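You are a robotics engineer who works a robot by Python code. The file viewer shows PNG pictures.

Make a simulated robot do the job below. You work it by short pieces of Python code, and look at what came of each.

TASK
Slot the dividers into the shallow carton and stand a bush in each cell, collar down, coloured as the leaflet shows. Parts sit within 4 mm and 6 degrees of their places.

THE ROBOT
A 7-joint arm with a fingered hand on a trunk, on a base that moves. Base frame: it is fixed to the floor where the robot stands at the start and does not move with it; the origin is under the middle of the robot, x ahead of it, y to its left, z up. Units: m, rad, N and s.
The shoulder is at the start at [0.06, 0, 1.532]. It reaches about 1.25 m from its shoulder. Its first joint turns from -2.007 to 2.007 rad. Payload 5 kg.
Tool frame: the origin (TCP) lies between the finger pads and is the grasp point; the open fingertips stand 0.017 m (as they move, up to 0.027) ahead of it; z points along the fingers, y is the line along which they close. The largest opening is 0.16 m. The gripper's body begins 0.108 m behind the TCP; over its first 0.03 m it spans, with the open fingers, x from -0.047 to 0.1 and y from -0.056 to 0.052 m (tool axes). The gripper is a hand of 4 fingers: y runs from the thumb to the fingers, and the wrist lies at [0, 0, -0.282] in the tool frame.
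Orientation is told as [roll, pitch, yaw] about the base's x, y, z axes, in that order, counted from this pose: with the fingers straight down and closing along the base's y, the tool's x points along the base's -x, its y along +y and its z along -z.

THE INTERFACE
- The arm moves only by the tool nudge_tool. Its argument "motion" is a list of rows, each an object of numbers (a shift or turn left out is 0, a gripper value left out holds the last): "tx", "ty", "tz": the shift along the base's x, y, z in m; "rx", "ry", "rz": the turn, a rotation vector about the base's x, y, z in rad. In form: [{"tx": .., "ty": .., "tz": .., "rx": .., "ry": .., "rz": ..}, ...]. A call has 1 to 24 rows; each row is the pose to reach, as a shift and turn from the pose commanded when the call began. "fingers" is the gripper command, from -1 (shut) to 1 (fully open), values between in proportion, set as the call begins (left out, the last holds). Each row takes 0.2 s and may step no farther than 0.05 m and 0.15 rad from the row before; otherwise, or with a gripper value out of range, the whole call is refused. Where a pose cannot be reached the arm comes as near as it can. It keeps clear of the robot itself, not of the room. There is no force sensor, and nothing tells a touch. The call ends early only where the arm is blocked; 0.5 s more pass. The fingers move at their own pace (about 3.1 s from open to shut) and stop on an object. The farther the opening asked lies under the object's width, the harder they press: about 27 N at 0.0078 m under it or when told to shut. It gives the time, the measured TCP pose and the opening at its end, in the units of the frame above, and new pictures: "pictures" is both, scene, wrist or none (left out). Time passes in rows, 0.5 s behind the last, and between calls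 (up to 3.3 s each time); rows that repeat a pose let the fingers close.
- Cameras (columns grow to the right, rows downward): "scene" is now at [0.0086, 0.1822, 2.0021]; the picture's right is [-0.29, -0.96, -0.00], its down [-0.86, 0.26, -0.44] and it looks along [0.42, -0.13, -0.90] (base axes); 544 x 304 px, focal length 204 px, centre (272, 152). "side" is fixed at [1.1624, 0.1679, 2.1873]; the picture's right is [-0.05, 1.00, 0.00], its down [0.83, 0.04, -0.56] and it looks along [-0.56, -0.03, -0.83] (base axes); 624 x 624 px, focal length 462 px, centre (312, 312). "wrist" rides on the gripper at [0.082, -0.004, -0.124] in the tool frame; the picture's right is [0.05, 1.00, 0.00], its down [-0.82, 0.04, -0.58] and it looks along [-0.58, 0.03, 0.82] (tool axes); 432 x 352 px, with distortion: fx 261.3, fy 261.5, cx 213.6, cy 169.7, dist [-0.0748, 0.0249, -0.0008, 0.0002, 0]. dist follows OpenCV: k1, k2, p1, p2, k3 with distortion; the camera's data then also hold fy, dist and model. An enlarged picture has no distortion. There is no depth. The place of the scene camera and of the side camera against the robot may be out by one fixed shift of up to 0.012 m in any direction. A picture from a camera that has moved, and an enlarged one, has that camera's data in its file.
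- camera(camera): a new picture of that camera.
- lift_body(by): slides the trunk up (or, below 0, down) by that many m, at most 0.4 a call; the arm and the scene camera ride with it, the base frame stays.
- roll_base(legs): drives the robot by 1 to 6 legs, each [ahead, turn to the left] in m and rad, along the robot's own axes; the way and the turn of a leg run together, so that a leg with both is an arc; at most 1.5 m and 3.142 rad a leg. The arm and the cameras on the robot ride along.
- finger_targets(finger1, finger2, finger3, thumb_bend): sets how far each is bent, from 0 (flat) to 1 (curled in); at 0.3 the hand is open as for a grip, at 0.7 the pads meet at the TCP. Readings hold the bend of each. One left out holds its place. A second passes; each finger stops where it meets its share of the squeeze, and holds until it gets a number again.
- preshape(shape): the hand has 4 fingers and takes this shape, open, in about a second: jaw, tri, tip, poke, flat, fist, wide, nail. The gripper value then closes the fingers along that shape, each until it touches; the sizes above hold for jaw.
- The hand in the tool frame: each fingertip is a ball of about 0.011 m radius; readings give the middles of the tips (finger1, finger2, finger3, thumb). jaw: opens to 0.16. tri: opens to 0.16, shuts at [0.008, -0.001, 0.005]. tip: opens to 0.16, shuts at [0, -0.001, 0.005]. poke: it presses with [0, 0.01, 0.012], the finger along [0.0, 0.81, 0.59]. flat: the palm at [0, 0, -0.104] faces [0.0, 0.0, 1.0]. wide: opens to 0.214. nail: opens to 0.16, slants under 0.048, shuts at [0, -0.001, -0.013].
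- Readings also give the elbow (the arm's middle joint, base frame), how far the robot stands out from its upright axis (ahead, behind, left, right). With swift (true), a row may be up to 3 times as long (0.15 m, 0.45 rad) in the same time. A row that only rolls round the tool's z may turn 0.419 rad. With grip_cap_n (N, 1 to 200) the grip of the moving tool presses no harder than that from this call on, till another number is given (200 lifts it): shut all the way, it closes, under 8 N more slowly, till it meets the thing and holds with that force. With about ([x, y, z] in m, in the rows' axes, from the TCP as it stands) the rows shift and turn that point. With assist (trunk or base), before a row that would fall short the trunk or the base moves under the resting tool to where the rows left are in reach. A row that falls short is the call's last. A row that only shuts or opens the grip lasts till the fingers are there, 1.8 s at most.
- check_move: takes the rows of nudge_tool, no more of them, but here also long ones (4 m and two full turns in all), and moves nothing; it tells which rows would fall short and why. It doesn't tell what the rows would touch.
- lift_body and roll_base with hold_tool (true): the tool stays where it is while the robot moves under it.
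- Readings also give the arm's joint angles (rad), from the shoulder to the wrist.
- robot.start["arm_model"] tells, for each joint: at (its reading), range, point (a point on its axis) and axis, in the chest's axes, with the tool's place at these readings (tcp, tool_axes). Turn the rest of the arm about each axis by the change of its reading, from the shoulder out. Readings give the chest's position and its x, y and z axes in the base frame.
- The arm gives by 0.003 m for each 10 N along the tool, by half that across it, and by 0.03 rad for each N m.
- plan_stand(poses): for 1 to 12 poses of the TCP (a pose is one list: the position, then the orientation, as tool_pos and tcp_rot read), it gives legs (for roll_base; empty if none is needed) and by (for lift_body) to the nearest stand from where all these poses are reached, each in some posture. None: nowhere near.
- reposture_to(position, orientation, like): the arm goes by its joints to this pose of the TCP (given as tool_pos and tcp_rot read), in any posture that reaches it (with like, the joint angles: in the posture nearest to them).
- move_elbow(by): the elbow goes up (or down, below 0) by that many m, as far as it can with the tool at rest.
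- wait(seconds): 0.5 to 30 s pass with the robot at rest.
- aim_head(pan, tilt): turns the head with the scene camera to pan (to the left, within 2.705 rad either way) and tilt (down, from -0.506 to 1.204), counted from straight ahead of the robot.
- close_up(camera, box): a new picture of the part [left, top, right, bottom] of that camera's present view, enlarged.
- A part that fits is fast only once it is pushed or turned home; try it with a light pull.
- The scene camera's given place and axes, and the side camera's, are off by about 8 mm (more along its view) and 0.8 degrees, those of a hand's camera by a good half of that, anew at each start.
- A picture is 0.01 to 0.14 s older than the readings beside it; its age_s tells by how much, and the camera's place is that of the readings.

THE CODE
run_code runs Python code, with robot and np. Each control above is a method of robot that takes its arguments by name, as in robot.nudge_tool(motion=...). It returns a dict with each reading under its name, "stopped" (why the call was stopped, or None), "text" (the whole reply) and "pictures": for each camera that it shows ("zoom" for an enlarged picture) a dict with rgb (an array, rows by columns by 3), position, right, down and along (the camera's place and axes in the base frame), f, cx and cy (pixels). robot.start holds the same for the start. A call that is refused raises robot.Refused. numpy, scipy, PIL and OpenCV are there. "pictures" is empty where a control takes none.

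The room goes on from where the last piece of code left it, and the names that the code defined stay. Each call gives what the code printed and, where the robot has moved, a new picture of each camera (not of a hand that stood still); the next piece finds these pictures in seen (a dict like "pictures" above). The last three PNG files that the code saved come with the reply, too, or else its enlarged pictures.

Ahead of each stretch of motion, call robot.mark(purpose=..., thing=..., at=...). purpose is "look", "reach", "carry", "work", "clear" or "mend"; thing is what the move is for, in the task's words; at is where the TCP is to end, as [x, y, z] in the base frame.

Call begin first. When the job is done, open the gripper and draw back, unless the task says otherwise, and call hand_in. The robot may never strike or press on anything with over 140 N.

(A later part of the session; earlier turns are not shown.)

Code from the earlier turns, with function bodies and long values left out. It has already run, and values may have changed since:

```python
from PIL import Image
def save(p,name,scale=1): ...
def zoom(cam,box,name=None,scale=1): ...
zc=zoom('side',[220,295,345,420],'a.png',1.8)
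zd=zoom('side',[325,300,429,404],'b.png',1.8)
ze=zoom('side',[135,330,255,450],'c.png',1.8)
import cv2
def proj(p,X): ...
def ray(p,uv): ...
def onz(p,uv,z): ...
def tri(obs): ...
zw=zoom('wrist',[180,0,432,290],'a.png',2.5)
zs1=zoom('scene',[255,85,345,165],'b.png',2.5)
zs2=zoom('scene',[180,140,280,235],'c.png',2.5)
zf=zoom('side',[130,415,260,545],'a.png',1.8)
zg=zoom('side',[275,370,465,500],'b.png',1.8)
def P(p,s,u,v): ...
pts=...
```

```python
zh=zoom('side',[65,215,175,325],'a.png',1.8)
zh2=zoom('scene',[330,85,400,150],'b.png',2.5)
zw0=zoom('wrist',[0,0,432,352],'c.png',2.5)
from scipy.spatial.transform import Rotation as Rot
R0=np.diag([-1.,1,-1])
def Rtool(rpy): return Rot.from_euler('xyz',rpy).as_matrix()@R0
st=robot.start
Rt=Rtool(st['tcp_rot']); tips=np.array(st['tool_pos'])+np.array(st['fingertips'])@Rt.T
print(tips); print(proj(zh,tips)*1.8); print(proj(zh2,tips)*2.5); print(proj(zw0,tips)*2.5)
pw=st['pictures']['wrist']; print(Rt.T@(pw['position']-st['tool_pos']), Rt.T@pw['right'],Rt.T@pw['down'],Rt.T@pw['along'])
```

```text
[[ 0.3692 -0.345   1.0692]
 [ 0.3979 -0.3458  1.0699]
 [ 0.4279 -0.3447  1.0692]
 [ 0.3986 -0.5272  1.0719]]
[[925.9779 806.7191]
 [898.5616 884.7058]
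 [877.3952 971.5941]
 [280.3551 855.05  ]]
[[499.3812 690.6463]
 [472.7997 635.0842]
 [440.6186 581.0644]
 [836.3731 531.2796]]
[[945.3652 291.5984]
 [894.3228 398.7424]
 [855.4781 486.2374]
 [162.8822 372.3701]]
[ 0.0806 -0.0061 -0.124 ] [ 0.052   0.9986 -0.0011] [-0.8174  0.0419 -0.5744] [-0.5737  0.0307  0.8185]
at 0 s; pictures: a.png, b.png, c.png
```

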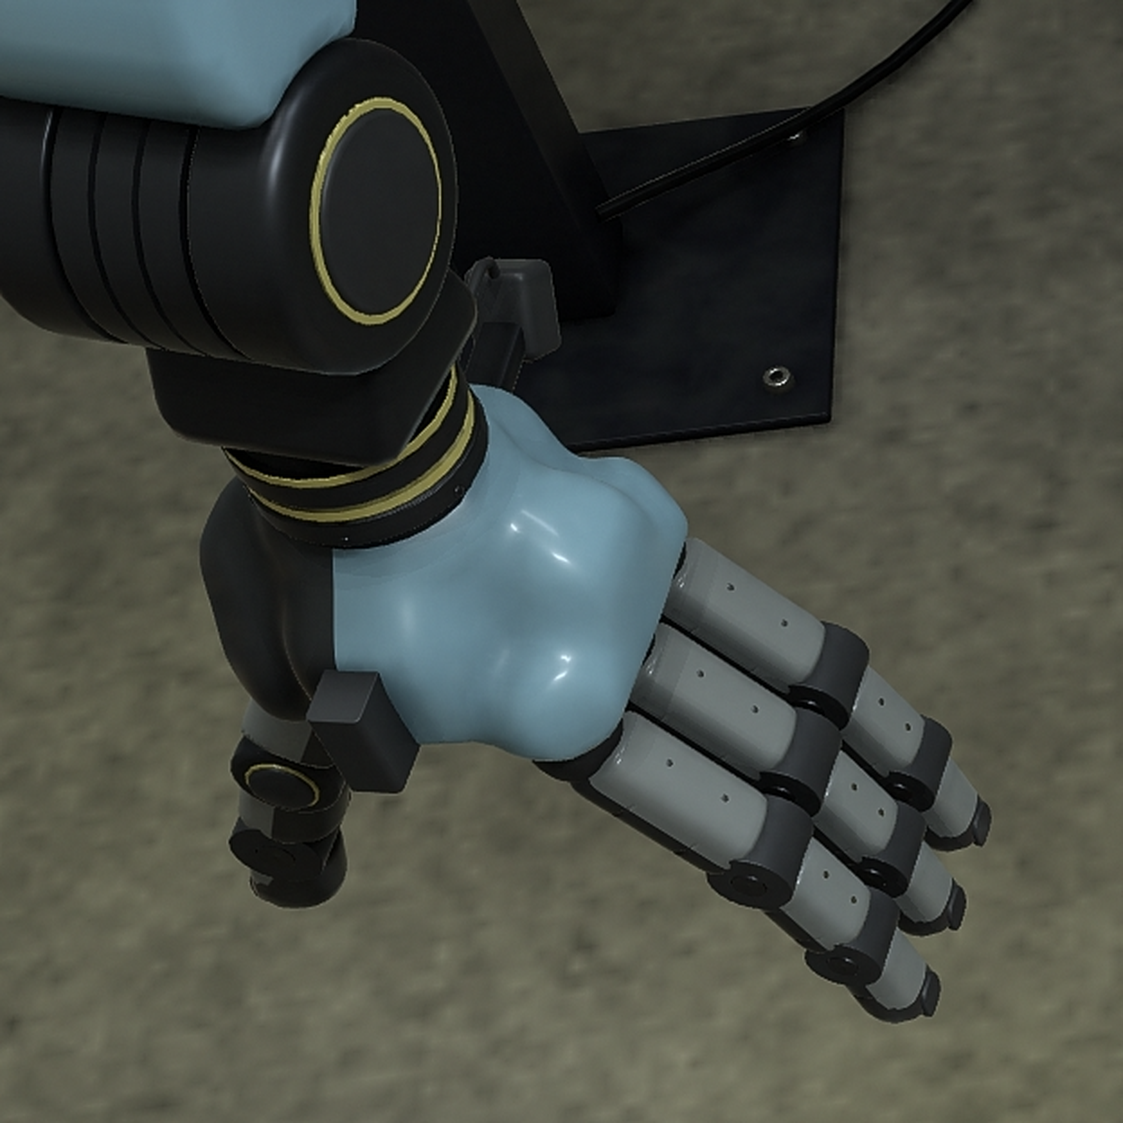

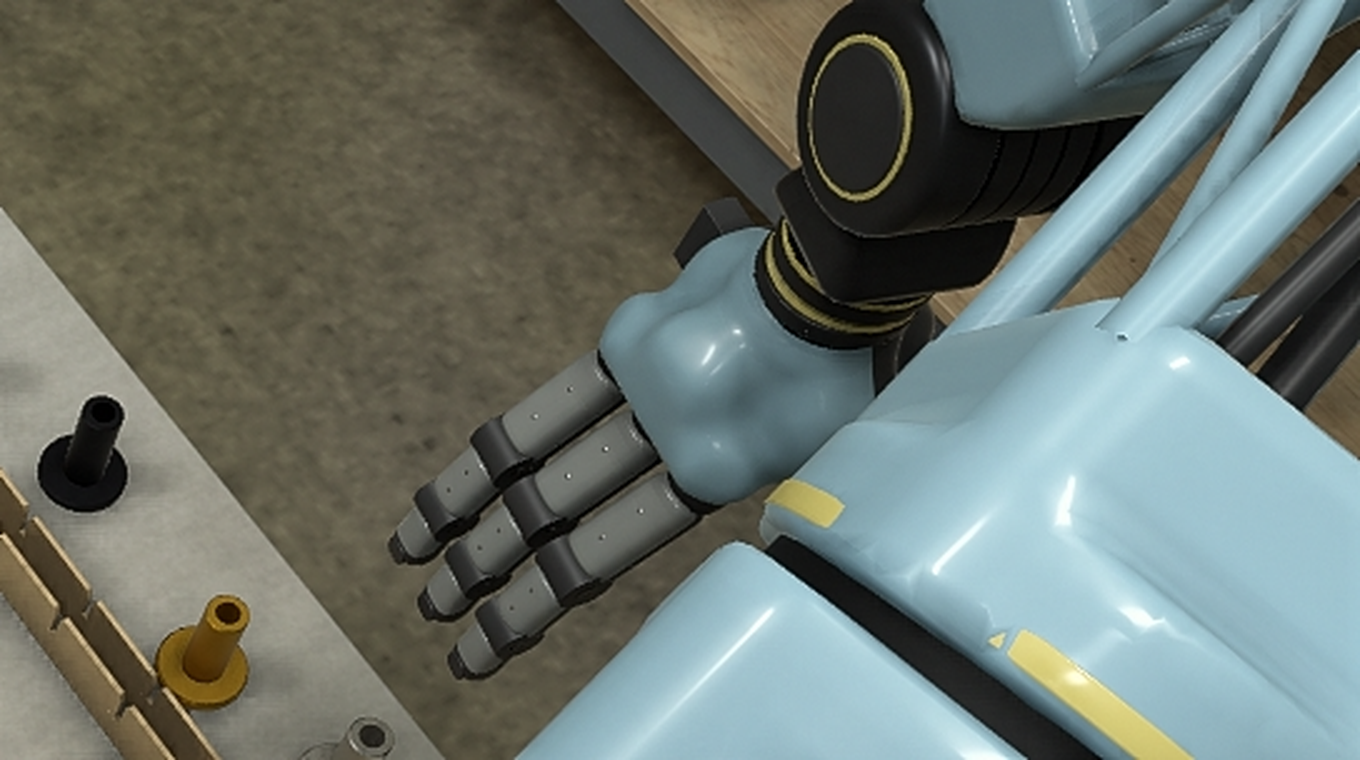

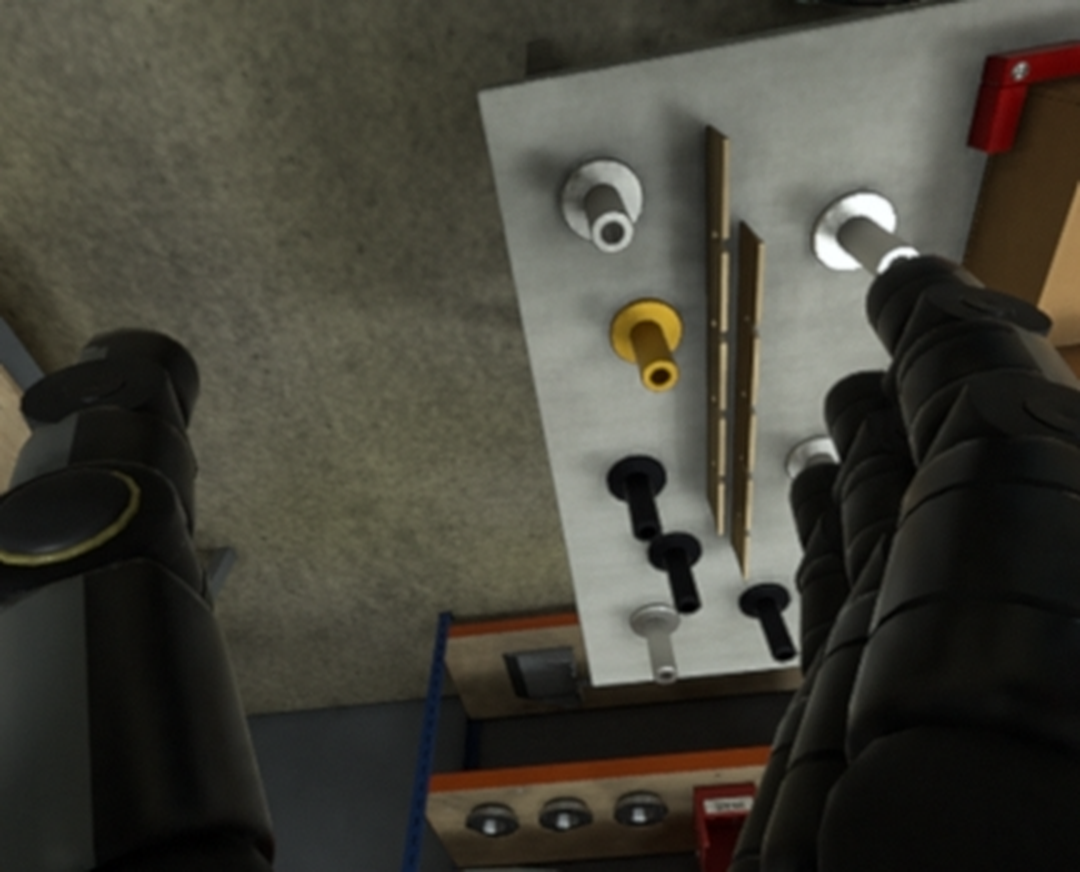

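```python
from scipy.optimize import least_squares
from scipy import ndimage as ndi
def camtype(p):
    return p.get('cam')
for z in (zc,zd,ze,zf,zg,zh): z['cam']='side'
for z in (zs1,zs2,zh2): z['cam']='scene'
for z in (zw,zw0): z['cam']='wrist'
def zoom(cam,box,name=None,scale=1):
    r=robot.close_up(camera=cam,box=[float(b) for b in box]); z=r['pictures']['zoom']; z['cam']=cam
    if name: save(z,name,scale)
    return z
CAL={'side':np.zeros(6),'scene':np.zeros(6),'wrist':np.zeros(6)}
def corr(p,cal=None):
    c=(cal or CAL)[p['cam']]
    R=np.c_[p['right'],p['down'],p['along']]; U,_,Vt=np.linalg.svd(R); R=U@Vt
    q=dict(p); q['position']=p['position']+R@c[:3]; R2=R@Rot.from_rotvec(c[3:6]).as_matrix()
    q['right'],q['down'],q['along']=R2.T
    return q
def gray(p): 
    return p['rgb'].astype(float)@[0.3,0.5,0.2]
def hole(p,uv,r0,it=2):
    # refine centre of the dark bore; uv, r0 in picture pixels
    g=ndi.gaussian_filter(np.log(gray(p)+8),0.6); c=np.array(uv,float)
    for _ in range(it):
        E=[]
        for a in np.linspace(0,2*np.pi,48,endpoint=False):
            rs=np.linspace(0.55*r0,1.4*r0,60); d=np.array([np.cos(a),np.sin(a)])
            xy=c+rs[:,None]*d; v=ndi.map_coordinates(g,[xy[:,1]-.5,xy[:,0]-.5],order=3,mode='nearest',prefilter=False)
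            gr=np.gradient(v); E.append(xy[np.argmax(gr)])
        E=np.array(E,np.float32); el=cv2.fitEllipse(E); c=np.array(el[0])
    return c,el[1]
OBS={}
def add(k,p,s,u,v,r=None,sig=None):
    uv=np.array([u/s,v/s])
    if r is not None:
        c,ax=hole(p,uv,r/s)
        if np.linalg.norm(c-uv)*s<4: uv=c
        else: print('hole off',k,(c-uv)*s)
    OBS.setdefault(k,[]).append((p,uv,sig or 0.6))
for k,o in pts.items():
    for p,uv in o:
        s=1.8 if p['cam']=='side' else 2.5
        r=None
        if k.endswith('top'): r={'side':20,'scene':10,'wrist':12}[p['cam']]
        if p['cam']=='wrist' and k[0]=='K': r=None
        add(k,p,s,uv[0]*s,uv[1]*s,r)
add('S4top',zf,1.8,254,528,20); add('S4top',zs1,2.5,667,141,9); add('S4top',zw,2.5,550,822)
add('K3top',zf,1.8,597,429,20); add('K3top',zs1,2.5,547,214,9); add('K3top',zw,2.5,694,796)
add('G3top',zf,1.8,901,446,20); add('G3top',zs1,2.5,413,246,9)
add('G4top',zg,1.8,845,400,13); add('G4top',zs2,2.5,414,155,9)
add('G5top',zg,1.8,699,647,13); add('K4top',zg,1.8,518,695,13); add('S6top',zg,1.8,113,778,13)
add('tabFR',zf,1.8,63,984); add('tabFR',zs1,2.5,659,61); add('tabFR',zw,2.5,461,835)
add('tabFL',zg,1.8,1069,785); add('tabFL',zs2,2.5,273,42)
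add('cNR',zc,1.8,84,274); add('cNL',zc,1.8,910,161)
add('lfTR',zc,1.8,298,1046); add('lfTR',zs1,2.5,358,183); add('lfTL',zd,1.8,930,942)
add('rackNR',zd,1.8,174,410)
def zgroup(k):
    if k.endswith('top'): return 'bush'
    if k.startswith('tab'): return 'tab'
    if k in('cFR','cFL','cNR','cNL'): return 'rim'
    if k.startswith('scr'): return 'scr'
    if k.startswith('rack'): return 'rack'
    if k[:2] in('L1','L2'): return 'div'
    if k.startswith('lfT'): return 'lf'
    return k
KNOWN=[]  # (picture, uv, X, sigma px)
tcp0=np.array([0.3997,-0.4374,1.0759]); tipsn=np.array([[0.03,0.0905,0.0063],[0,0.0905,0.0063],[-0.03,0.0905,0.0063],[0,-0.0925,0.004]])
T0=tcp0+tipsn@R0.T
for X,uv in zip(T0,[(927,306),(877,417),(836,503),(143,377)]): KNOWN.append((zw0,np.array(uv)/2.5,X,3))
for X,uv in zip(T0,[(946,812),(919,893),(896,984),(303,868)]): KNOWN.append((zh,np.array(uv)/1.8,X,5))
for X,uv in zip(T0,[(477,658),(447,598),(416,542)]): KNOWN.append((zh2,np.array(uv)/2.5,X,3))
def BA(verbose=True):
    keys=list(OBS); groups=sorted(set(map(zgroup,keys)))
    z0={'bush':.87,'tab':.8,'rim':.87,'scr':.82,'rack':.82,'div':.84,'lf':1.0}
    x0=[CAL['side'],CAL['scene'],CAL['wrist'],[z0.get(g,.84) for g in groups]]
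    for k in keys: p,uv,_=OBS[k][0]; x0.append(onz(corr(p),uv,z0.get(zgroup(k),.84))[:2])
    x0=np.concatenate(x0)
    def un(x):
        cal={'side':x[:6],'scene':x[6:12],'wrist':x[12:18]}; Z=dict(zip(groups,x[18:18+len(groups)]))
        xy=x[18+len(groups):].reshape(-1,2)
        return cal,Z,{k:np.r_[xy[i],Z[zgroup(k)]] for i,k in enumerate(keys)}
    def res(x):
        cal,Z,X=un(x); r=[]; cache={}
        def C(p):
            if id(p) not in cache: cache[id(p)]=corr(p,cal)
            return cache[id(p)]
        for k in keys:
            for p,uv,s in OBS[k]: r.append((proj(C(p),X[k])[0]-uv)/s)
        for p,uv,Xk,s in KNOWN: r.append((proj(C(p),Xk)[0]-uv)/s)
        for c in('side','scene'): r.append(cal[c]/[.009,.009,.015,.01,.01,.01])
        r.append(cal['wrist']/[.004,.004,.006,.006,.006,.006])
        return np.concatenate(r)
    s=least_squares(res,x0,loss='soft_l1',f_scale=2,x_scale=0.01)
    cal,Z,X=un(s.x)
    cov=np.linalg.inv(s.jac.T@s.jac); sd=np.sqrt(np.diag(cov))
    if verbose:
        print('cost',s.cost); print(cal); print({g:round(v,4) for g,v in Z.items()},sd[18:18+len(groups)])
        for i,k in enumerate(keys):
            print(k,X[k],sd[18+len(groups)+2*i:][:2],[np.round(proj(corr(p,cal),X[k])[0]-uv,1).tolist() for p,uv,_ in OBS[k]])
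        print([np.round(proj(corr(p,cal),Xk)[0]-uv,1).tolist() for p,uv,Xk,_ in KNOWN])
    return cal,Z,X
cal,Z,X=BA(); CAL.update(cal)
```

```text
cost 19.78060874486659
{'side': array([-0.0058, -0.0018, -0.0102,  0.0008,  0.0007, -0.0029]), 'scene': array([ 0.0049,  0.006 ,  0.0122, -0.0071,  0.0087,  0.0011]), 'wrist': array([ 0.001 , -0.0027, -0.0008, -0.0032,  0.0066, -0.0006])}
{'bush': np.float64(0.8623), 'div': np.float64(0.8396), 'lf': np.float64(1.0633), 'rack': np.float64(0.8123), 'rim': np.float64(0.8701), 'scr': np.float64(0.819), 'tab': np.float64(0.7944)} [0.0022 0.0023 0.0018 0.0027 0.0024 0.0026 0.0028]
S1top [ 0.4242 -0.3891  0.8623] [0.001 0.001] [[-0.1, 0.0], [0.1, -0.3], [-0.2, -0.3]]
G1top [ 0.5149 -0.3465  0.8623] [0.0013 0.0012] [[0.1, 0.1], [-0.2, -0.4], [-0.0, -0.2]]
K1top [ 0.6552 -0.3316  0.8623] [0.002  0.0015] [[-0.3, 0.2], [0.6, -0.1], [-0.1, 0.9]]
K2top [ 0.7434 -0.2816  0.8623] [0.0026 0.0018] [[-0.0, 0.1], [0.1, 0.7], [0.1, 0.8]]
S2top [ 0.4342 -0.2225  0.8623] [0.0013 0.0015] [[0.0, -0.0], [-0.0, -0.1]]
S3top [ 0.626  -0.1828  0.8623] [0.002  0.0019] [[0.0, -0.0], [0.0, -0.1]]
G2top [ 0.7181 -0.1034  0.8623] [0.0026 0.0024] [[0.0, -0.0], [0.0, -0.1]]
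tabNR [ 0.3685 -0.4682  0.7944] [0.0011 0.0013] [[0.0, -0.2], [-0.0, 0.3]]
tabNL [0.1651 0.4335 0.7944] [0.0039 0.0056] [[-0.3, -0.0], [-0.8, 0.1]]
cFR [ 0.5293 -0.1205  0.8701] [0.0018 0.002 ] [[0.1, -0.1], [0.1, -0.3]]
cFL [0.4599 0.1888 0.8701] [0.0026 0.0038] [[-0.2, 0.1], [-0.4, 0.4]]
scrFL [0.4682 0.1993 0.819 ] [0.0026 0.0039] [[0.2, -0.2], [0.5, -0.6]]
scrNR [ 0.3377 -0.173   0.819 ] [0.0014 0.0018] [[0.0, 0.2], [-0.1, -0.2]]
rackNL [0.2869 0.4366 0.8123] [0.0036 0.0055] [[0.1, 0.1], [0.6, 0.2]]
rackFL [0.4044 0.4629 0.8123] [0.0036 0.0056] [[0.2, -0.1], [0.6, -0.3]]
rackFR [0.4532 0.2468 0.8123] [0.0028 0.0042] [[0.1, -0.0], [0.3, -0.2]]
L1near [ 0.3769 -0.3306  0.8396] [0.001  0.0011] [[-0.0, -0.1], [0.1, 0.1]]
L1far [ 0.676  -0.264   0.8396] [0.0022 0.0017] [[0.1, 0.1], [-0.5, -0.9], [-0.1, -0.2]]
L2near [ 0.4328 -0.2956  0.8396] [0.0011 0.0012] [[-0.0, 0.1], [0.1, 0.2], [0.2, 0.4]]
L2far [ 0.7313 -0.2284  0.8396] [0.0025 0.002 ] [[0.2, -0.3], [-0.5, 0.6], [0.1, -0.7]]
S5top [0.5007 0.4315 0.8623] [0.0035 0.0054] [[-0.0, 0.0], [-0.0, 0.1]]
S4top [ 0.8468 -0.2824  0.8623] [0.0032 0.0022] [[0.1, -0.1], [0.0, -0.2], [-0.2, 0.2]]
K3top [ 0.809  -0.1774  0.8623] [0.003  0.0023] [[-0.1, 0.1], [0.1, 0.8], [0.4, 0.8]]
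G3top [ 0.809  -0.0763  0.8623] [0.0032 0.0027] [[-0.0, -0.0], [-0.1, -0.0]]
G4top [0.6004 0.4587 0.8623] [0.0038 0.0057] [[-0.1, 0.0], [-0.2, 0.0]]
G5top [0.7339 0.3773 0.8623] [0.004  0.0052] [[-0.0, 0.0]]
K4top [0.7627 0.2887 0.8623] [0.0038 0.0047] [[0.0, 0.0]]
S6top [0.8135 0.0948 0.8623] [0.0035 0.0036] [[0.0, 0.0]]
tabFR [ 0.975  -0.332   0.7944] [0.004  0.0027] [[0.0, 0.1], [0.1, -0.2], [0.1, -0.9]]
tabFL [0.7709 0.5707 0.7944] [0.0047 0.0065] [[-0.1, -0.0], [-0.3, -0.0]]
cNR [ 0.3427 -0.1627  0.8701] [0.0015 0.0018] [[0.0, 0.0]]
cNL [0.2731 0.1469 0.8701] [0.0026 0.0036] [[0.0, 0.0]]
lfTR [ 0.7202 -0.0129  1.0633] [0.0028 0.0028] [[-0.1, -0.0], [-0.4, 0.1]]
lfTL [0.6285 0.3995 1.0633] [0.0037 0.0052] [[-0.0, 0.0]]
rackNR [0.3355 0.2201 0.8123] [0.0027 0.0041] [[-0.0, 0.0]]
[[-0.6, -0.3], [-0.4, -1.7], [0.1, -1.6], [0.9, 3.1], [0.7, 0.8], [1.8, 1.8], [0.4, -1.7], [-0.0, -3.2], [0.8, -1.0], [0.8, 0.2], [1.4, 0.3]]
at 0 s; pictures: none, as the robot has not moved
```

```python
def crop(p,box,name,scale):
    l,t,r,b=box; a=p['rgb'][t:b,l:r]
    Image.fromarray(a).resize((int((r-l)*scale),int((b-t)*scale)),Image.BICUBIC).save(name)
zg1=zoom('side',[222,335,262,375],'a.png',1.8)
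zg2=zoom('side',[305,322,345,362],'b.png',1.8)
zg3=zoom('scene',[286,148,312,166],'c.png',2.5)
```

```text
at 0 s; pictures: a.png, b.png, c.png
```

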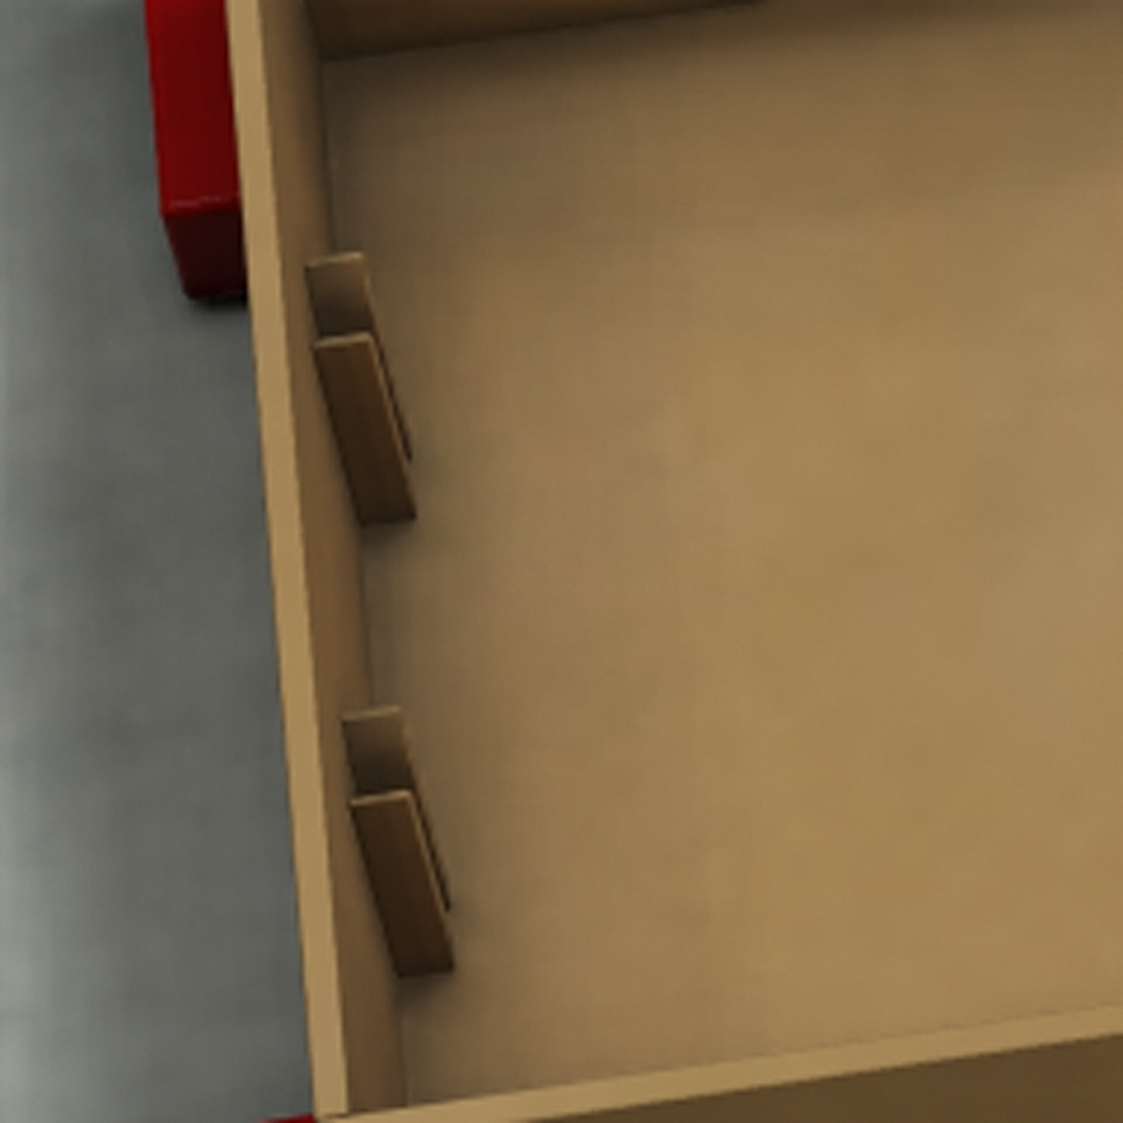

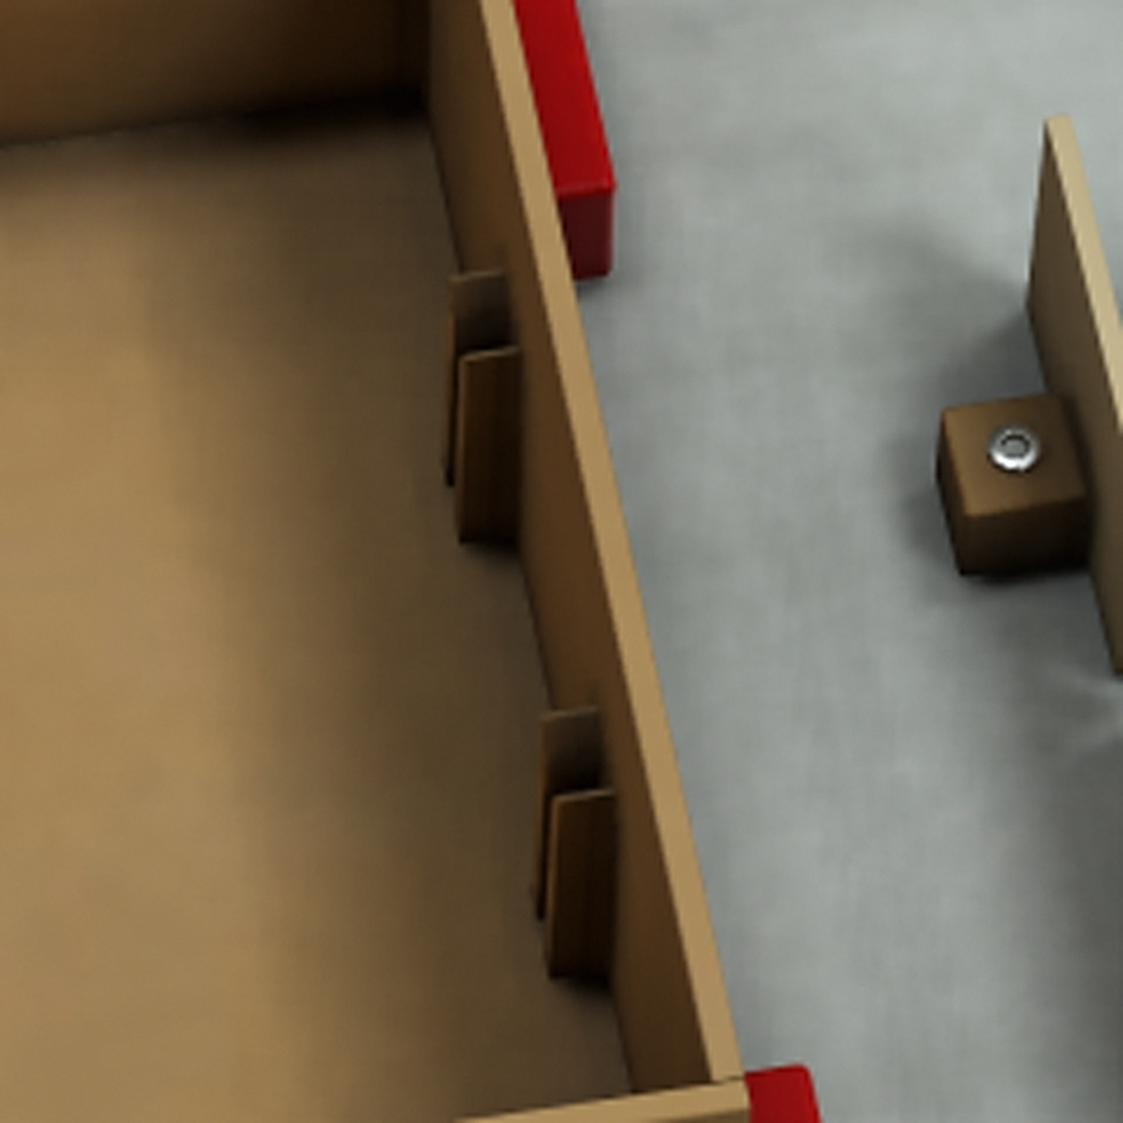

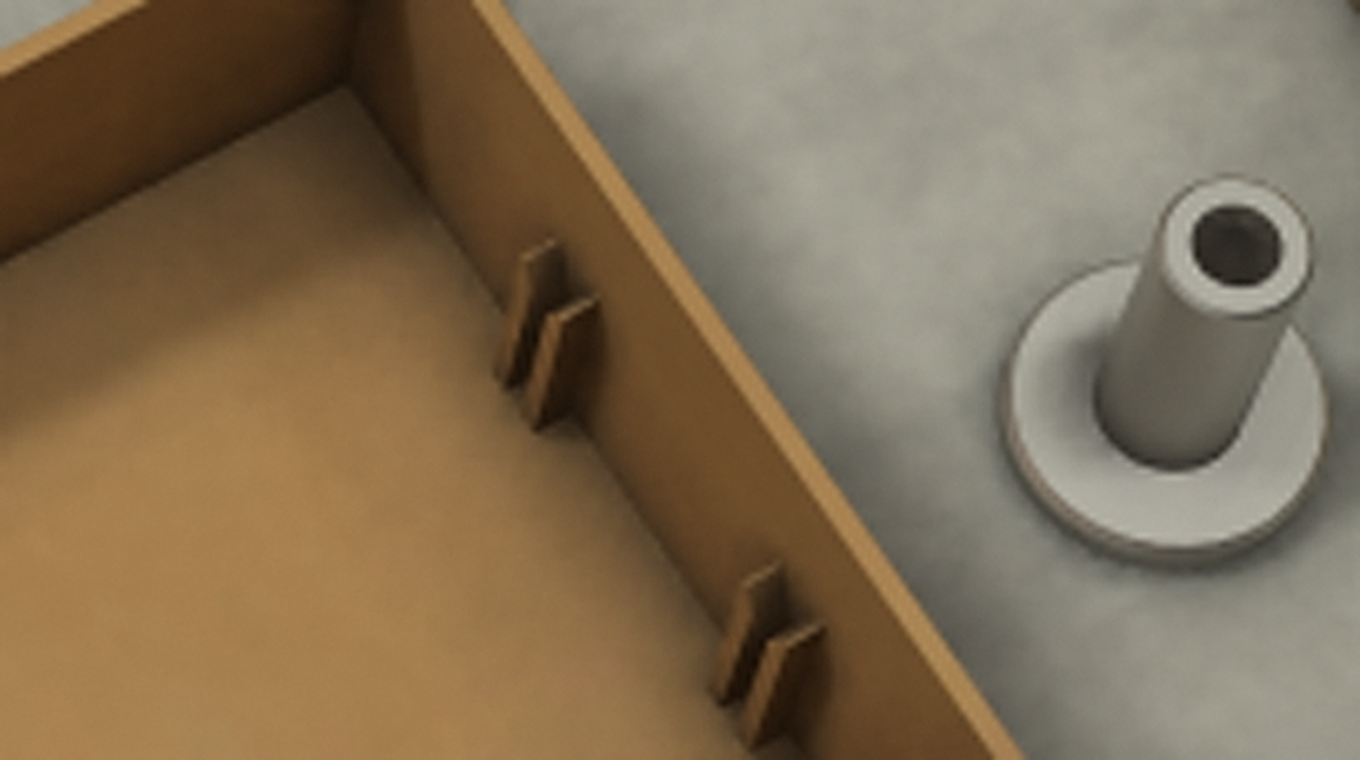

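```python
def cframe(X):
    c=(X['cFR']+X['cFL']+X['cNR']+X['cNL'])/4
    v=(X['cFL']-X['cFR'])+(X['cNL']-X['cNR']); th=np.arctan2(-v[0],v[1])
    return c,th
CC,TH=cframe(X); print(CC,np.degrees(TH))
def Rz(a): return Rot.from_euler('z',a).as_matrix()
def toC(P):
    P=np.array(P,float); d=P-np.r_[CC[:2],0]; return d@Rz(TH)
def frC(P):
    return np.array(P,float)@Rz(TH).T+np.r_[CC[:2],0]
for k in X: print(k,toC(X[k]))
def T(*o): 
    Y,r=tri([(corr(p),(u/s,v/s)) for p,s,u,v in o]); return toC(Y),r
def Zp(p,s,u,v,z): return toC(onz(corr(p),(u/s,v/s),z))
print('guides')
print(T((zg1,1.8,408,792),(zg3,2.5,522,257)), T((zg1,1.8,399,709),(zg3,2.5,552,316)))
print(T((zg1,1.8,369,335),(zg3,2.5,745,578)), T((zg1,1.8,360,255),(zg3,2.5,776,643)))
print(T((zg1,1.8,351,802),(zg3,2.5,553,241)), T((zg1,1.8,453,968),(zg3,2.5,497,375)))
for uv in[(453,278),(464,356),(542,718),(554,799),(503,270),(610,790)]: print(Zp(zg2,1.8,*uv,0.829))
print('wall',Zp(zg1,1.8,316,1112,Z['rim']),Zp(zg1,1.8,347,1109,Z['rim']),Zp(zg2,1.8,712,1080,Z['rim']),Zp(zg2,1.8,744,1077,Z['rim']),Zp(zg2,1.8,748,1103,Z['rim']))
print('short')
for a,b in[((191,285),(311,783)),((313,266),(441,763)),((436,249),(572,742)),((557,233),(700,722))]:
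    print(Zp(zd,1.8,*a,Z['div']),Zp(zd,1.8,*b,Z['div']))
print(T((zd,1.8,700,722),(zs2,2.5,559,318)),T((zd,1.8,311,783),(zs2,2.5,709,238)), Zp(zd,1.8,301,846,Z['tab']))
print('stem',Zp(ze,1.8,656,696,Z['bush']),Zp(ze,1.8,726,693,Z['bush']),'collar',Zp(ze,1.8,648,770,Z['tab']+.006),Zp(ze,1.8,801,760,Z['tab']+.006))
```

```text
[0.4013 0.0131 0.8701] 12.651424959107358
S1top [-0.0657 -0.3974  0.8623]
G1top [ 0.0321 -0.3757  0.8623]
K1top [ 0.1723 -0.3919  0.8623]
K2top [ 0.2692 -0.3625  0.8623]
S2top [-0.0195 -0.2371  0.8623]
S3top [ 0.1763 -0.2404  0.8623]
G2top [ 0.2836 -0.183   0.8623]
tabNR [-0.1374 -0.4624  0.7944]
tabNL [-0.1384  0.4619  0.7944]
cFR [ 0.0957 -0.1584  0.8701]
cFL [0.0957 0.1586 0.8701]
scrFL [0.106 0.167 0.819]
scrNR [-0.1028 -0.1677  0.819 ]
rackNL [-0.0189  0.4383  0.8123]
rackFL [0.1015 0.4382 0.8123]
rackFR [0.1019 0.2166 0.8123]
L1near [-0.0991 -0.33    0.8396]
L1far [ 0.2073 -0.3305  0.8396]
L2near [-0.0369 -0.3081  0.8396]
L2far [ 0.2691 -0.3079  0.8396]
S5top [0.1887 0.3865 0.8623]
S4top [ 0.37   -0.386   0.8623]
K3top [ 0.3561 -0.2752  0.8623]
G3top [ 0.3782 -0.1765  0.8623]
G4top [0.2919 0.3911 0.8623]
G5top [0.4043 0.2825 0.8623]
K4top [0.413  0.1897 0.8623]
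S6top [ 0.4201 -0.0106  0.8623]
tabFR [ 0.4842 -0.4624  0.7944]
tabFL [0.4828 0.4631 0.7944]
cNR [-0.0957 -0.1588  0.8701]
cNL [-0.0957  0.1586  0.8701]
lfTR [ 0.3055 -0.0952  1.0633]
lfTL [0.3063 0.3273 1.0633]
rackNR [-0.0189  0.2164  0.8123]
guides
(array([ 0.0384, -0.1476,  0.8444]), array([0.0001, 0.0001])) (array([ 0.0276, -0.147 ,  0.8444]), array([0.0009, 0.0009]))
(array([-0.0236, -0.1478,  0.8449]), array([0.0001, 0.0001])) (array([-0.0348, -0.1472,  0.8443]), array([0.0008, 0.0008]))
(array([ 0.0385, -0.1539,  0.8438]), array([0.0005, 0.0005])) (array([ 0.0382, -0.1483,  0.7992]), array([0.0001, 0.0001]))
[-0.0446  0.1499  0.829 ]
[-0.0332  0.1492  0.829 ]
[0.0187 0.1496 0.829 ]
[0.03  0.149 0.829]
[-0.0447  0.1562  0.829 ]
[0.0298 0.1559 0.829 ]
wall [ 0.0915 -0.1585  0.8701] [ 0.0917 -0.155   0.8701] [0.0919 0.1552 0.8701] [0.0921 0.159  0.8701] [0.0955 0.1588 0.8701]
short
[-0.0481  0.2264  0.8396] [0.132  0.2265 0.8396]
[-0.0488  0.2667  0.8396] [0.1318 0.2668 0.8396]
[-0.0487  0.3073  0.8396] [0.1314 0.3076 0.8396]
[-0.0484  0.3474  0.8396] [0.1311 0.3477 0.8396]
(array([0.1308, 0.3477, 0.8389]), array([0.0002, 0.0002])) (array([0.1325, 0.2262, 0.8407]), array([0.0001, 0.0001])) [0.1311 0.2271 0.7944]
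stem [ 0.1747 -0.2516  0.8623] [ 0.1774 -0.2289  0.8623] collar [ 0.1731 -0.2659  0.8004] [ 0.178  -0.2144  0.8004]
at 0 s; pictures: none, as the robot has not moved
```

```python
def onx(p,uv,x):
    d=ray(p,uv); return p['position']+d*(x-p['position'][0])/d[0]
for n,uv,xo in[('MCP',(575,760),.043),('PIP',(745,883),.043),('DIP',(843,964),.043),('tip',(896,984),.03),('nail',(932,993),.03),('thumb a',(282,785),.014),('thumb b',(268,853),.014),('thumb tip',(303,868),0)]:
    Pn=onx(corr(zh),np.array(uv)/1.8,tcp0[0]+xo); print(n,R0.T@(Pn-tcp0))
for n,uv,xo in[('thumb a',(62,517),-.014),('thumb b',(90,388),-.014),('f1 DIP',(1003,305),-.043),('f1 PIP',(1070,420),-.043)]:
    Pn=onx(corr(zw0),np.array(uv)/2.5,tcp0[0]+xo); print(n,R0.T@(Pn-tcp0))
AM=robot.start['arm_model']
def FK(q,chest):
    R=np.eye(3); t=np.zeros(3)
    for i in range(7):
        a=np.array(AM['axis'][i]); a=a/np.linalg.norm(a); p=np.array(AM['point'][i]); Ri=Rot.from_rotvec(a*(q[i]-AM['at'][i])).as_matrix()
        t=t+R@(p-Ri@p); R=R@Ri
    return np.array(chest)+t+R@np.array(AM['tcp']), R@np.array(AM['tool_axes']).T
print(FK(st['joint angles'],st['chest position']))
zz=zoom('side',[75,255,170,320],'a.png',1.8)
import inspect
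print([m for m in dir(robot) if not m.startswith('_')])
```

```text
MCP [-0.043   0.0414 -0.1134]
PIP [-0.043   0.0702 -0.0592]
DIP [-0.043   0.0863 -0.021 ]
tip [-0.03    0.0898  0.0079]
nail [-0.03    0.0993  0.0117]
thumb a [-0.014  -0.0709 -0.0545]
thumb b [-0.014  -0.0885 -0.0203]
thumb tip [ 0.     -0.0937  0.007 ]
thumb a [ 0.014  -0.0714 -0.0546]
thumb b [ 0.014  -0.0875 -0.019 ]
f1 DIP [ 0.043   0.0835 -0.0225]
f1 PIP [ 0.043   0.0687 -0.059 ]
(array([ 0.3997, -0.4376,  1.0756]), array([[-1.    , -0.0009,  0.0013],
       [-0.0009,  1.    , -0.0005],
       [-0.0013, -0.0005, -1.    ]]))
['Refused', 'start']
at 0 s; pictures: a.png
```

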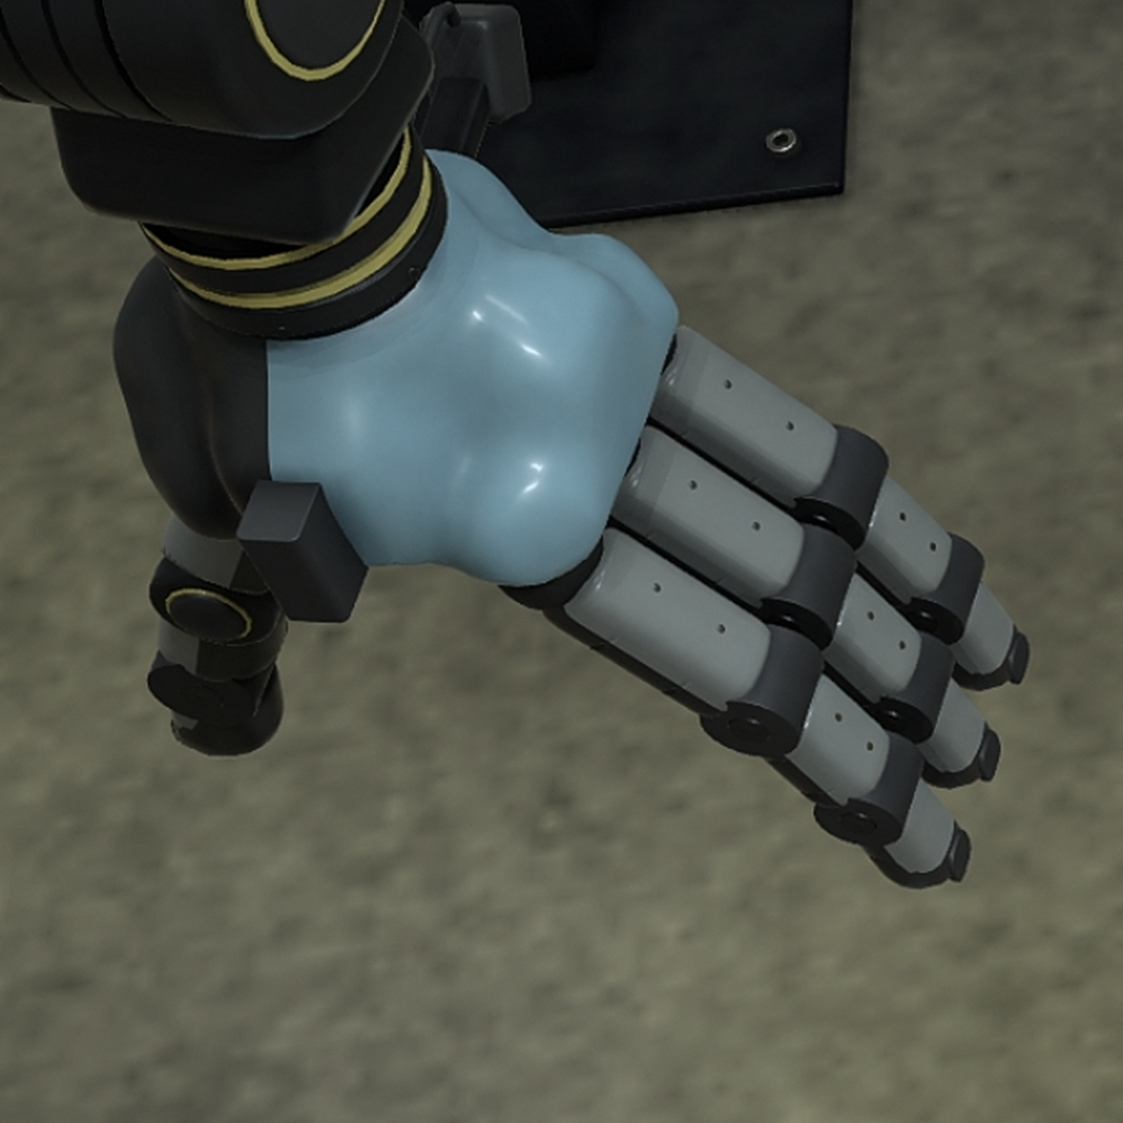

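```python
pw=st['pictures']['wrist']
Rcam0=np.c_[pw['right'],pw['down'],pw['along']]
MOUNT_R=R0.T@Rcam0; U,_,Vt=np.linalg.svd(MOUNT_R); MOUNT_R=U@Vt
MOUNT_P=np.array([0.082,-0.004,-0.124])
def toolpose(p):
    R=np.c_[p['right'],p['down'],p['along']]; U,_,Vt=np.linalg.svd(R); R=U@Vt@MOUNT_R.T
    return p['position']-R@MOUNT_P,R
CMD={'p':tcp0.copy(),'R':Rot.identity()}   # R: turn from the straight-down pose
def RY(yawC,tilt=None):
    R=Rot.from_euler('z',TH+np.radians(yawC))
    if tilt is not None: R=Rot.from_rotvec(Rz(TH)@np.radians(tilt))*R
    return R
def rows_from(poses):
    rows=[]
    for p,R in poses:
        d=p-CMD['p']; rv=(R*CMD['R'].inv()).as_rotvec()
        rows.append(dict(tx=float(d[0]),ty=float(d[1]),tz=float(d[2]),rx=float(rv[0]),ry=float(rv[1]),rz=float(rv[2])))
    return rows
def plan(wps,R1=None,n=None,blend=0.03,vmax=0.042,wmax=0.13,rot_span=(0,1),nmin=2):
    # rounded polyline from the commanded pose through wps, eased at both ends
    Pts=[CMD['p']]+[np.array(w,float) for w in wps]; dense=[Pts[0]]
    for i in range(1,len(Pts)-1):
        a,b,c=Pts[i-1],Pts[i],Pts[i+1]; la=np.linalg.norm(b-a); lc=np.linalg.norm(c-b)
        bl=blend[i-1] if isinstance(blend,(list,tuple)) else blend
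        ra=min(bl,la*(0.5 if i>1 else 0.95)); rc=min(bl,lc*(0.5 if i<len(Pts)-2 else 0.95))
        p0=b+(a-b)/max(la,1e-9)*ra; p2=b+(c-b)/max(lc,1e-9)*rc
        for t in np.linspace(0,1,12): dense.append((1-t)**2*p0+2*t*(1-t)*b+t*t*p2)
    dense.append(Pts[-1]); dense=np.array(dense); s=np.r_[0,np.cumsum(np.linalg.norm(np.diff(dense,axis=0),axis=1))]; L=s[-1]
    R1=CMD['R'] if R1 is None else R1; rv=(R1*CMD['R'].inv()).as_rotvec(); ang=np.linalg.norm(rv)
    def make(n):
        k=np.arange(n)+0.5; ramp=min(3.0,n/2); w=np.minimum(1,np.minimum(k,n-k)/ramp); f=np.cumsum(w)/w.sum(); out=[]
        for fi in f:
            p=np.array([np.interp(fi*L,s,dense[:,j]) for j in range(3)]) if L>1e-9 else Pts[-1]
            g=np.clip((fi-rot_span[0])/(rot_span[1]-rot_span[0]),0,1)
            out.append((p,Rot.from_rotvec(rv*g)*CMD['R']))
        return out
    def ok(o):
        pp,RR=CMD['p'],CMD['R']
        for p,R in o:
            if np.linalg.norm(p-pp)>vmax or (R*RR.inv()).magnitude()>wmax: return False
            pp,RR=p,R
        return True
    n=n or nmin
    while not ok(make(n)): n+=1
    return make(n)
LOG=[]
def status(r):
    s=''
    if r.get('stopped'): s+='STOPPED: '+str(r['stopped'])+'\n'
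    s+='t %.1f read %s rot %s open %.4f q %s chest %s\n tips %s bend %s'%(r['time'],toC(r['tool_pos']),r['tcp_rot'],r['opening'],r['joint angles'],r['chest position'],r['fingertips'],r['bend'])
    return s
def where():
    w=robot.camera(camera='wrist')['pictures']['wrist']; w['cam']='wrist'; p,R=toolpose(w)
    return p,R,w
def run(poses,fingers=None,cap=None,quiet=False,**kw):
    global last,TP,TR,W
    assert len(poses)<=24,len(poses)
    a=dict(motion=rows_from(poses),**kw)
    if fingers is not None: a['fingers']=float(fingers)
    if cap is not None: a['grip_cap_n']=float(cap)
    r=robot.nudge_tool(**a); last=r
    CMD['p'],CMD['R']=poses[-1][0].copy(),poses[-1][1]
    TP,TR,W=where(); LOG.append((CMD['p'].copy(),CMD['R'],r,TP,TR))
    if not quiet:
        print(status(r)); print(' cmd',toC(CMD['p']),'cam-derived',toC(TP),'rot err deg (u,v,z)',np.degrees(Rz(TH).T@(Rot.from_matrix(TR@R0.T)*CMD['R'].inv()).as_rotvec()))
    if r.get('stopped'): print(r['text']); raise RuntimeError('stopped')
    return r
def F(opening): return 2*opening/0.16-1
def mark(purpose,thing,at): robot.mark(purpose=purpose,thing=thing,at=[float(a) for a in at])
tgt=frC([0.2225,-0.308,0.90])
ps=plan([tgt],RY(0),n=15)
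print(len(ps)); print(robot.check_move(motion=rows_from(ps))['text'])
mark('reach','long divider',frC([0.2225,-0.308,0.835]))
r=run(ps,fingers=F(0.014))
```

```text
15
every row is in reach
fingertips at the last pose, as now bent (base frame): [[0.636, -0.157, 0.893], [0.665, -0.15, 0.893], [0.694, -0.143, 0.893], [0.705, -0.328, 0.896]]
t 3.5 read [ 0.2221 -0.306   0.9002] rot [0.0, 0.0, 0.217] open 0.0148 q [0.581, 1.358, 0.293, 1.525, -0.84, 0.389, -1.506] chest [-0.0004, -0.0012, 1.5312]
 tips [[0.0304, 0.0163, 0.0064], [-0.0002, 0.0159, 0.0051], [-0.0303, 0.0158, 0.0063], [0.0006, -0.0171, 0.0029]] bend [0.68, 0.68, 0.68, 0.66]
 cmd [ 0.2225 -0.308   0.9   ] cam-derived [ 0.222  -0.3072  0.9002] rot err deg (u,v,z) [-0.0641 -0.0824 -0.3301]
at 4 s; pictures: scene, wrist, side
```

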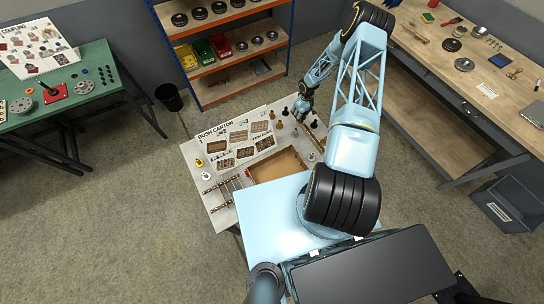

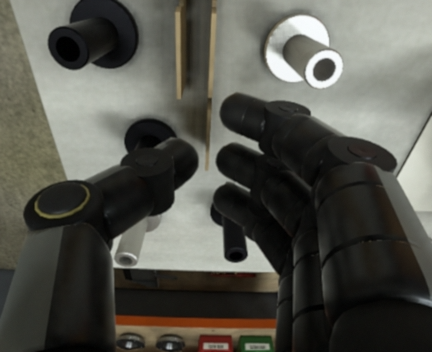

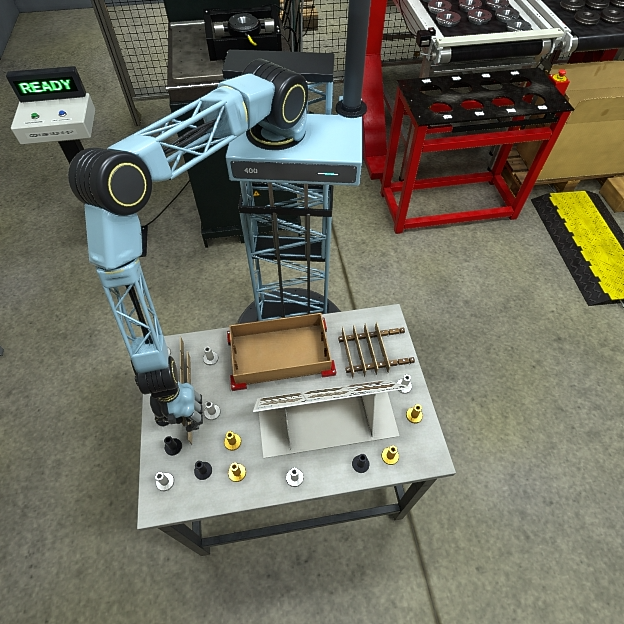

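```python
w1=zoom('wrist',[0,0,432,352],'a.png',2.5)
w1b=zoom('wrist',[130,0,310,200],'b.png',2.5)
s1=zoom('side',[135,360,235,460],'c.png',1.8)
p_,R_,_=where(); print(toC(p_),np.degrees((Rot.from_matrix(R_@R0.T)*CMD['R'].inv()).as_rotvec()))
print(toC(FK(last['joint angles'],last['chest position'])[0]))
for k in['K1top','S3top','L1far','L2far','S4top','K3top']: print(k,proj(corr(w1),X[k])*2.5,proj(corr(w1b),X[k])*2.5)
tipsw=p_+np.array(last['fingertips'])@R_.T
print(proj(corr(w1),tipsw)*2.5,proj(corr(w1b),tipsw)*2.5,proj(corr(s1),tipsw)*1.8)
```

```text
[ 0.222  -0.3072  0.9002] [-0.0445 -0.0944 -0.3301]
[ 0.2212 -0.307   0.8992]
K1top [[185.6928 139.5777]] [[-117.9776  238.2238]]
S3top [[796.0374 189.5534]] [[984.2754 328.4775]]
L1far [[453.0794 257.5631]] [[364.9098 451.2997]]
L2far [[518.9124 422.5398]] [[483.801  749.2397]]
S4top [[327.6122 636.6754]] [[ 138.3221 1135.9583]]
K3top [[587.6363 624.1022]] [[ 607.9131 1113.2518]]
[[604.1136 286.7337]
 [588.0673 402.9723]
 [575.8414 489.3112]
 [455.5835 399.2331]] [[637.6702 503.9804]
 [608.6915 713.9018]
 [586.612  869.8257]
 [369.4322 707.1489]] [[618.9312 533.5672]
 [617.694  640.5279]
 [619.6513 751.7773]
 [488.2393 653.4056]]
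at 4 s; pictures: a.png, b.png, c.png
```

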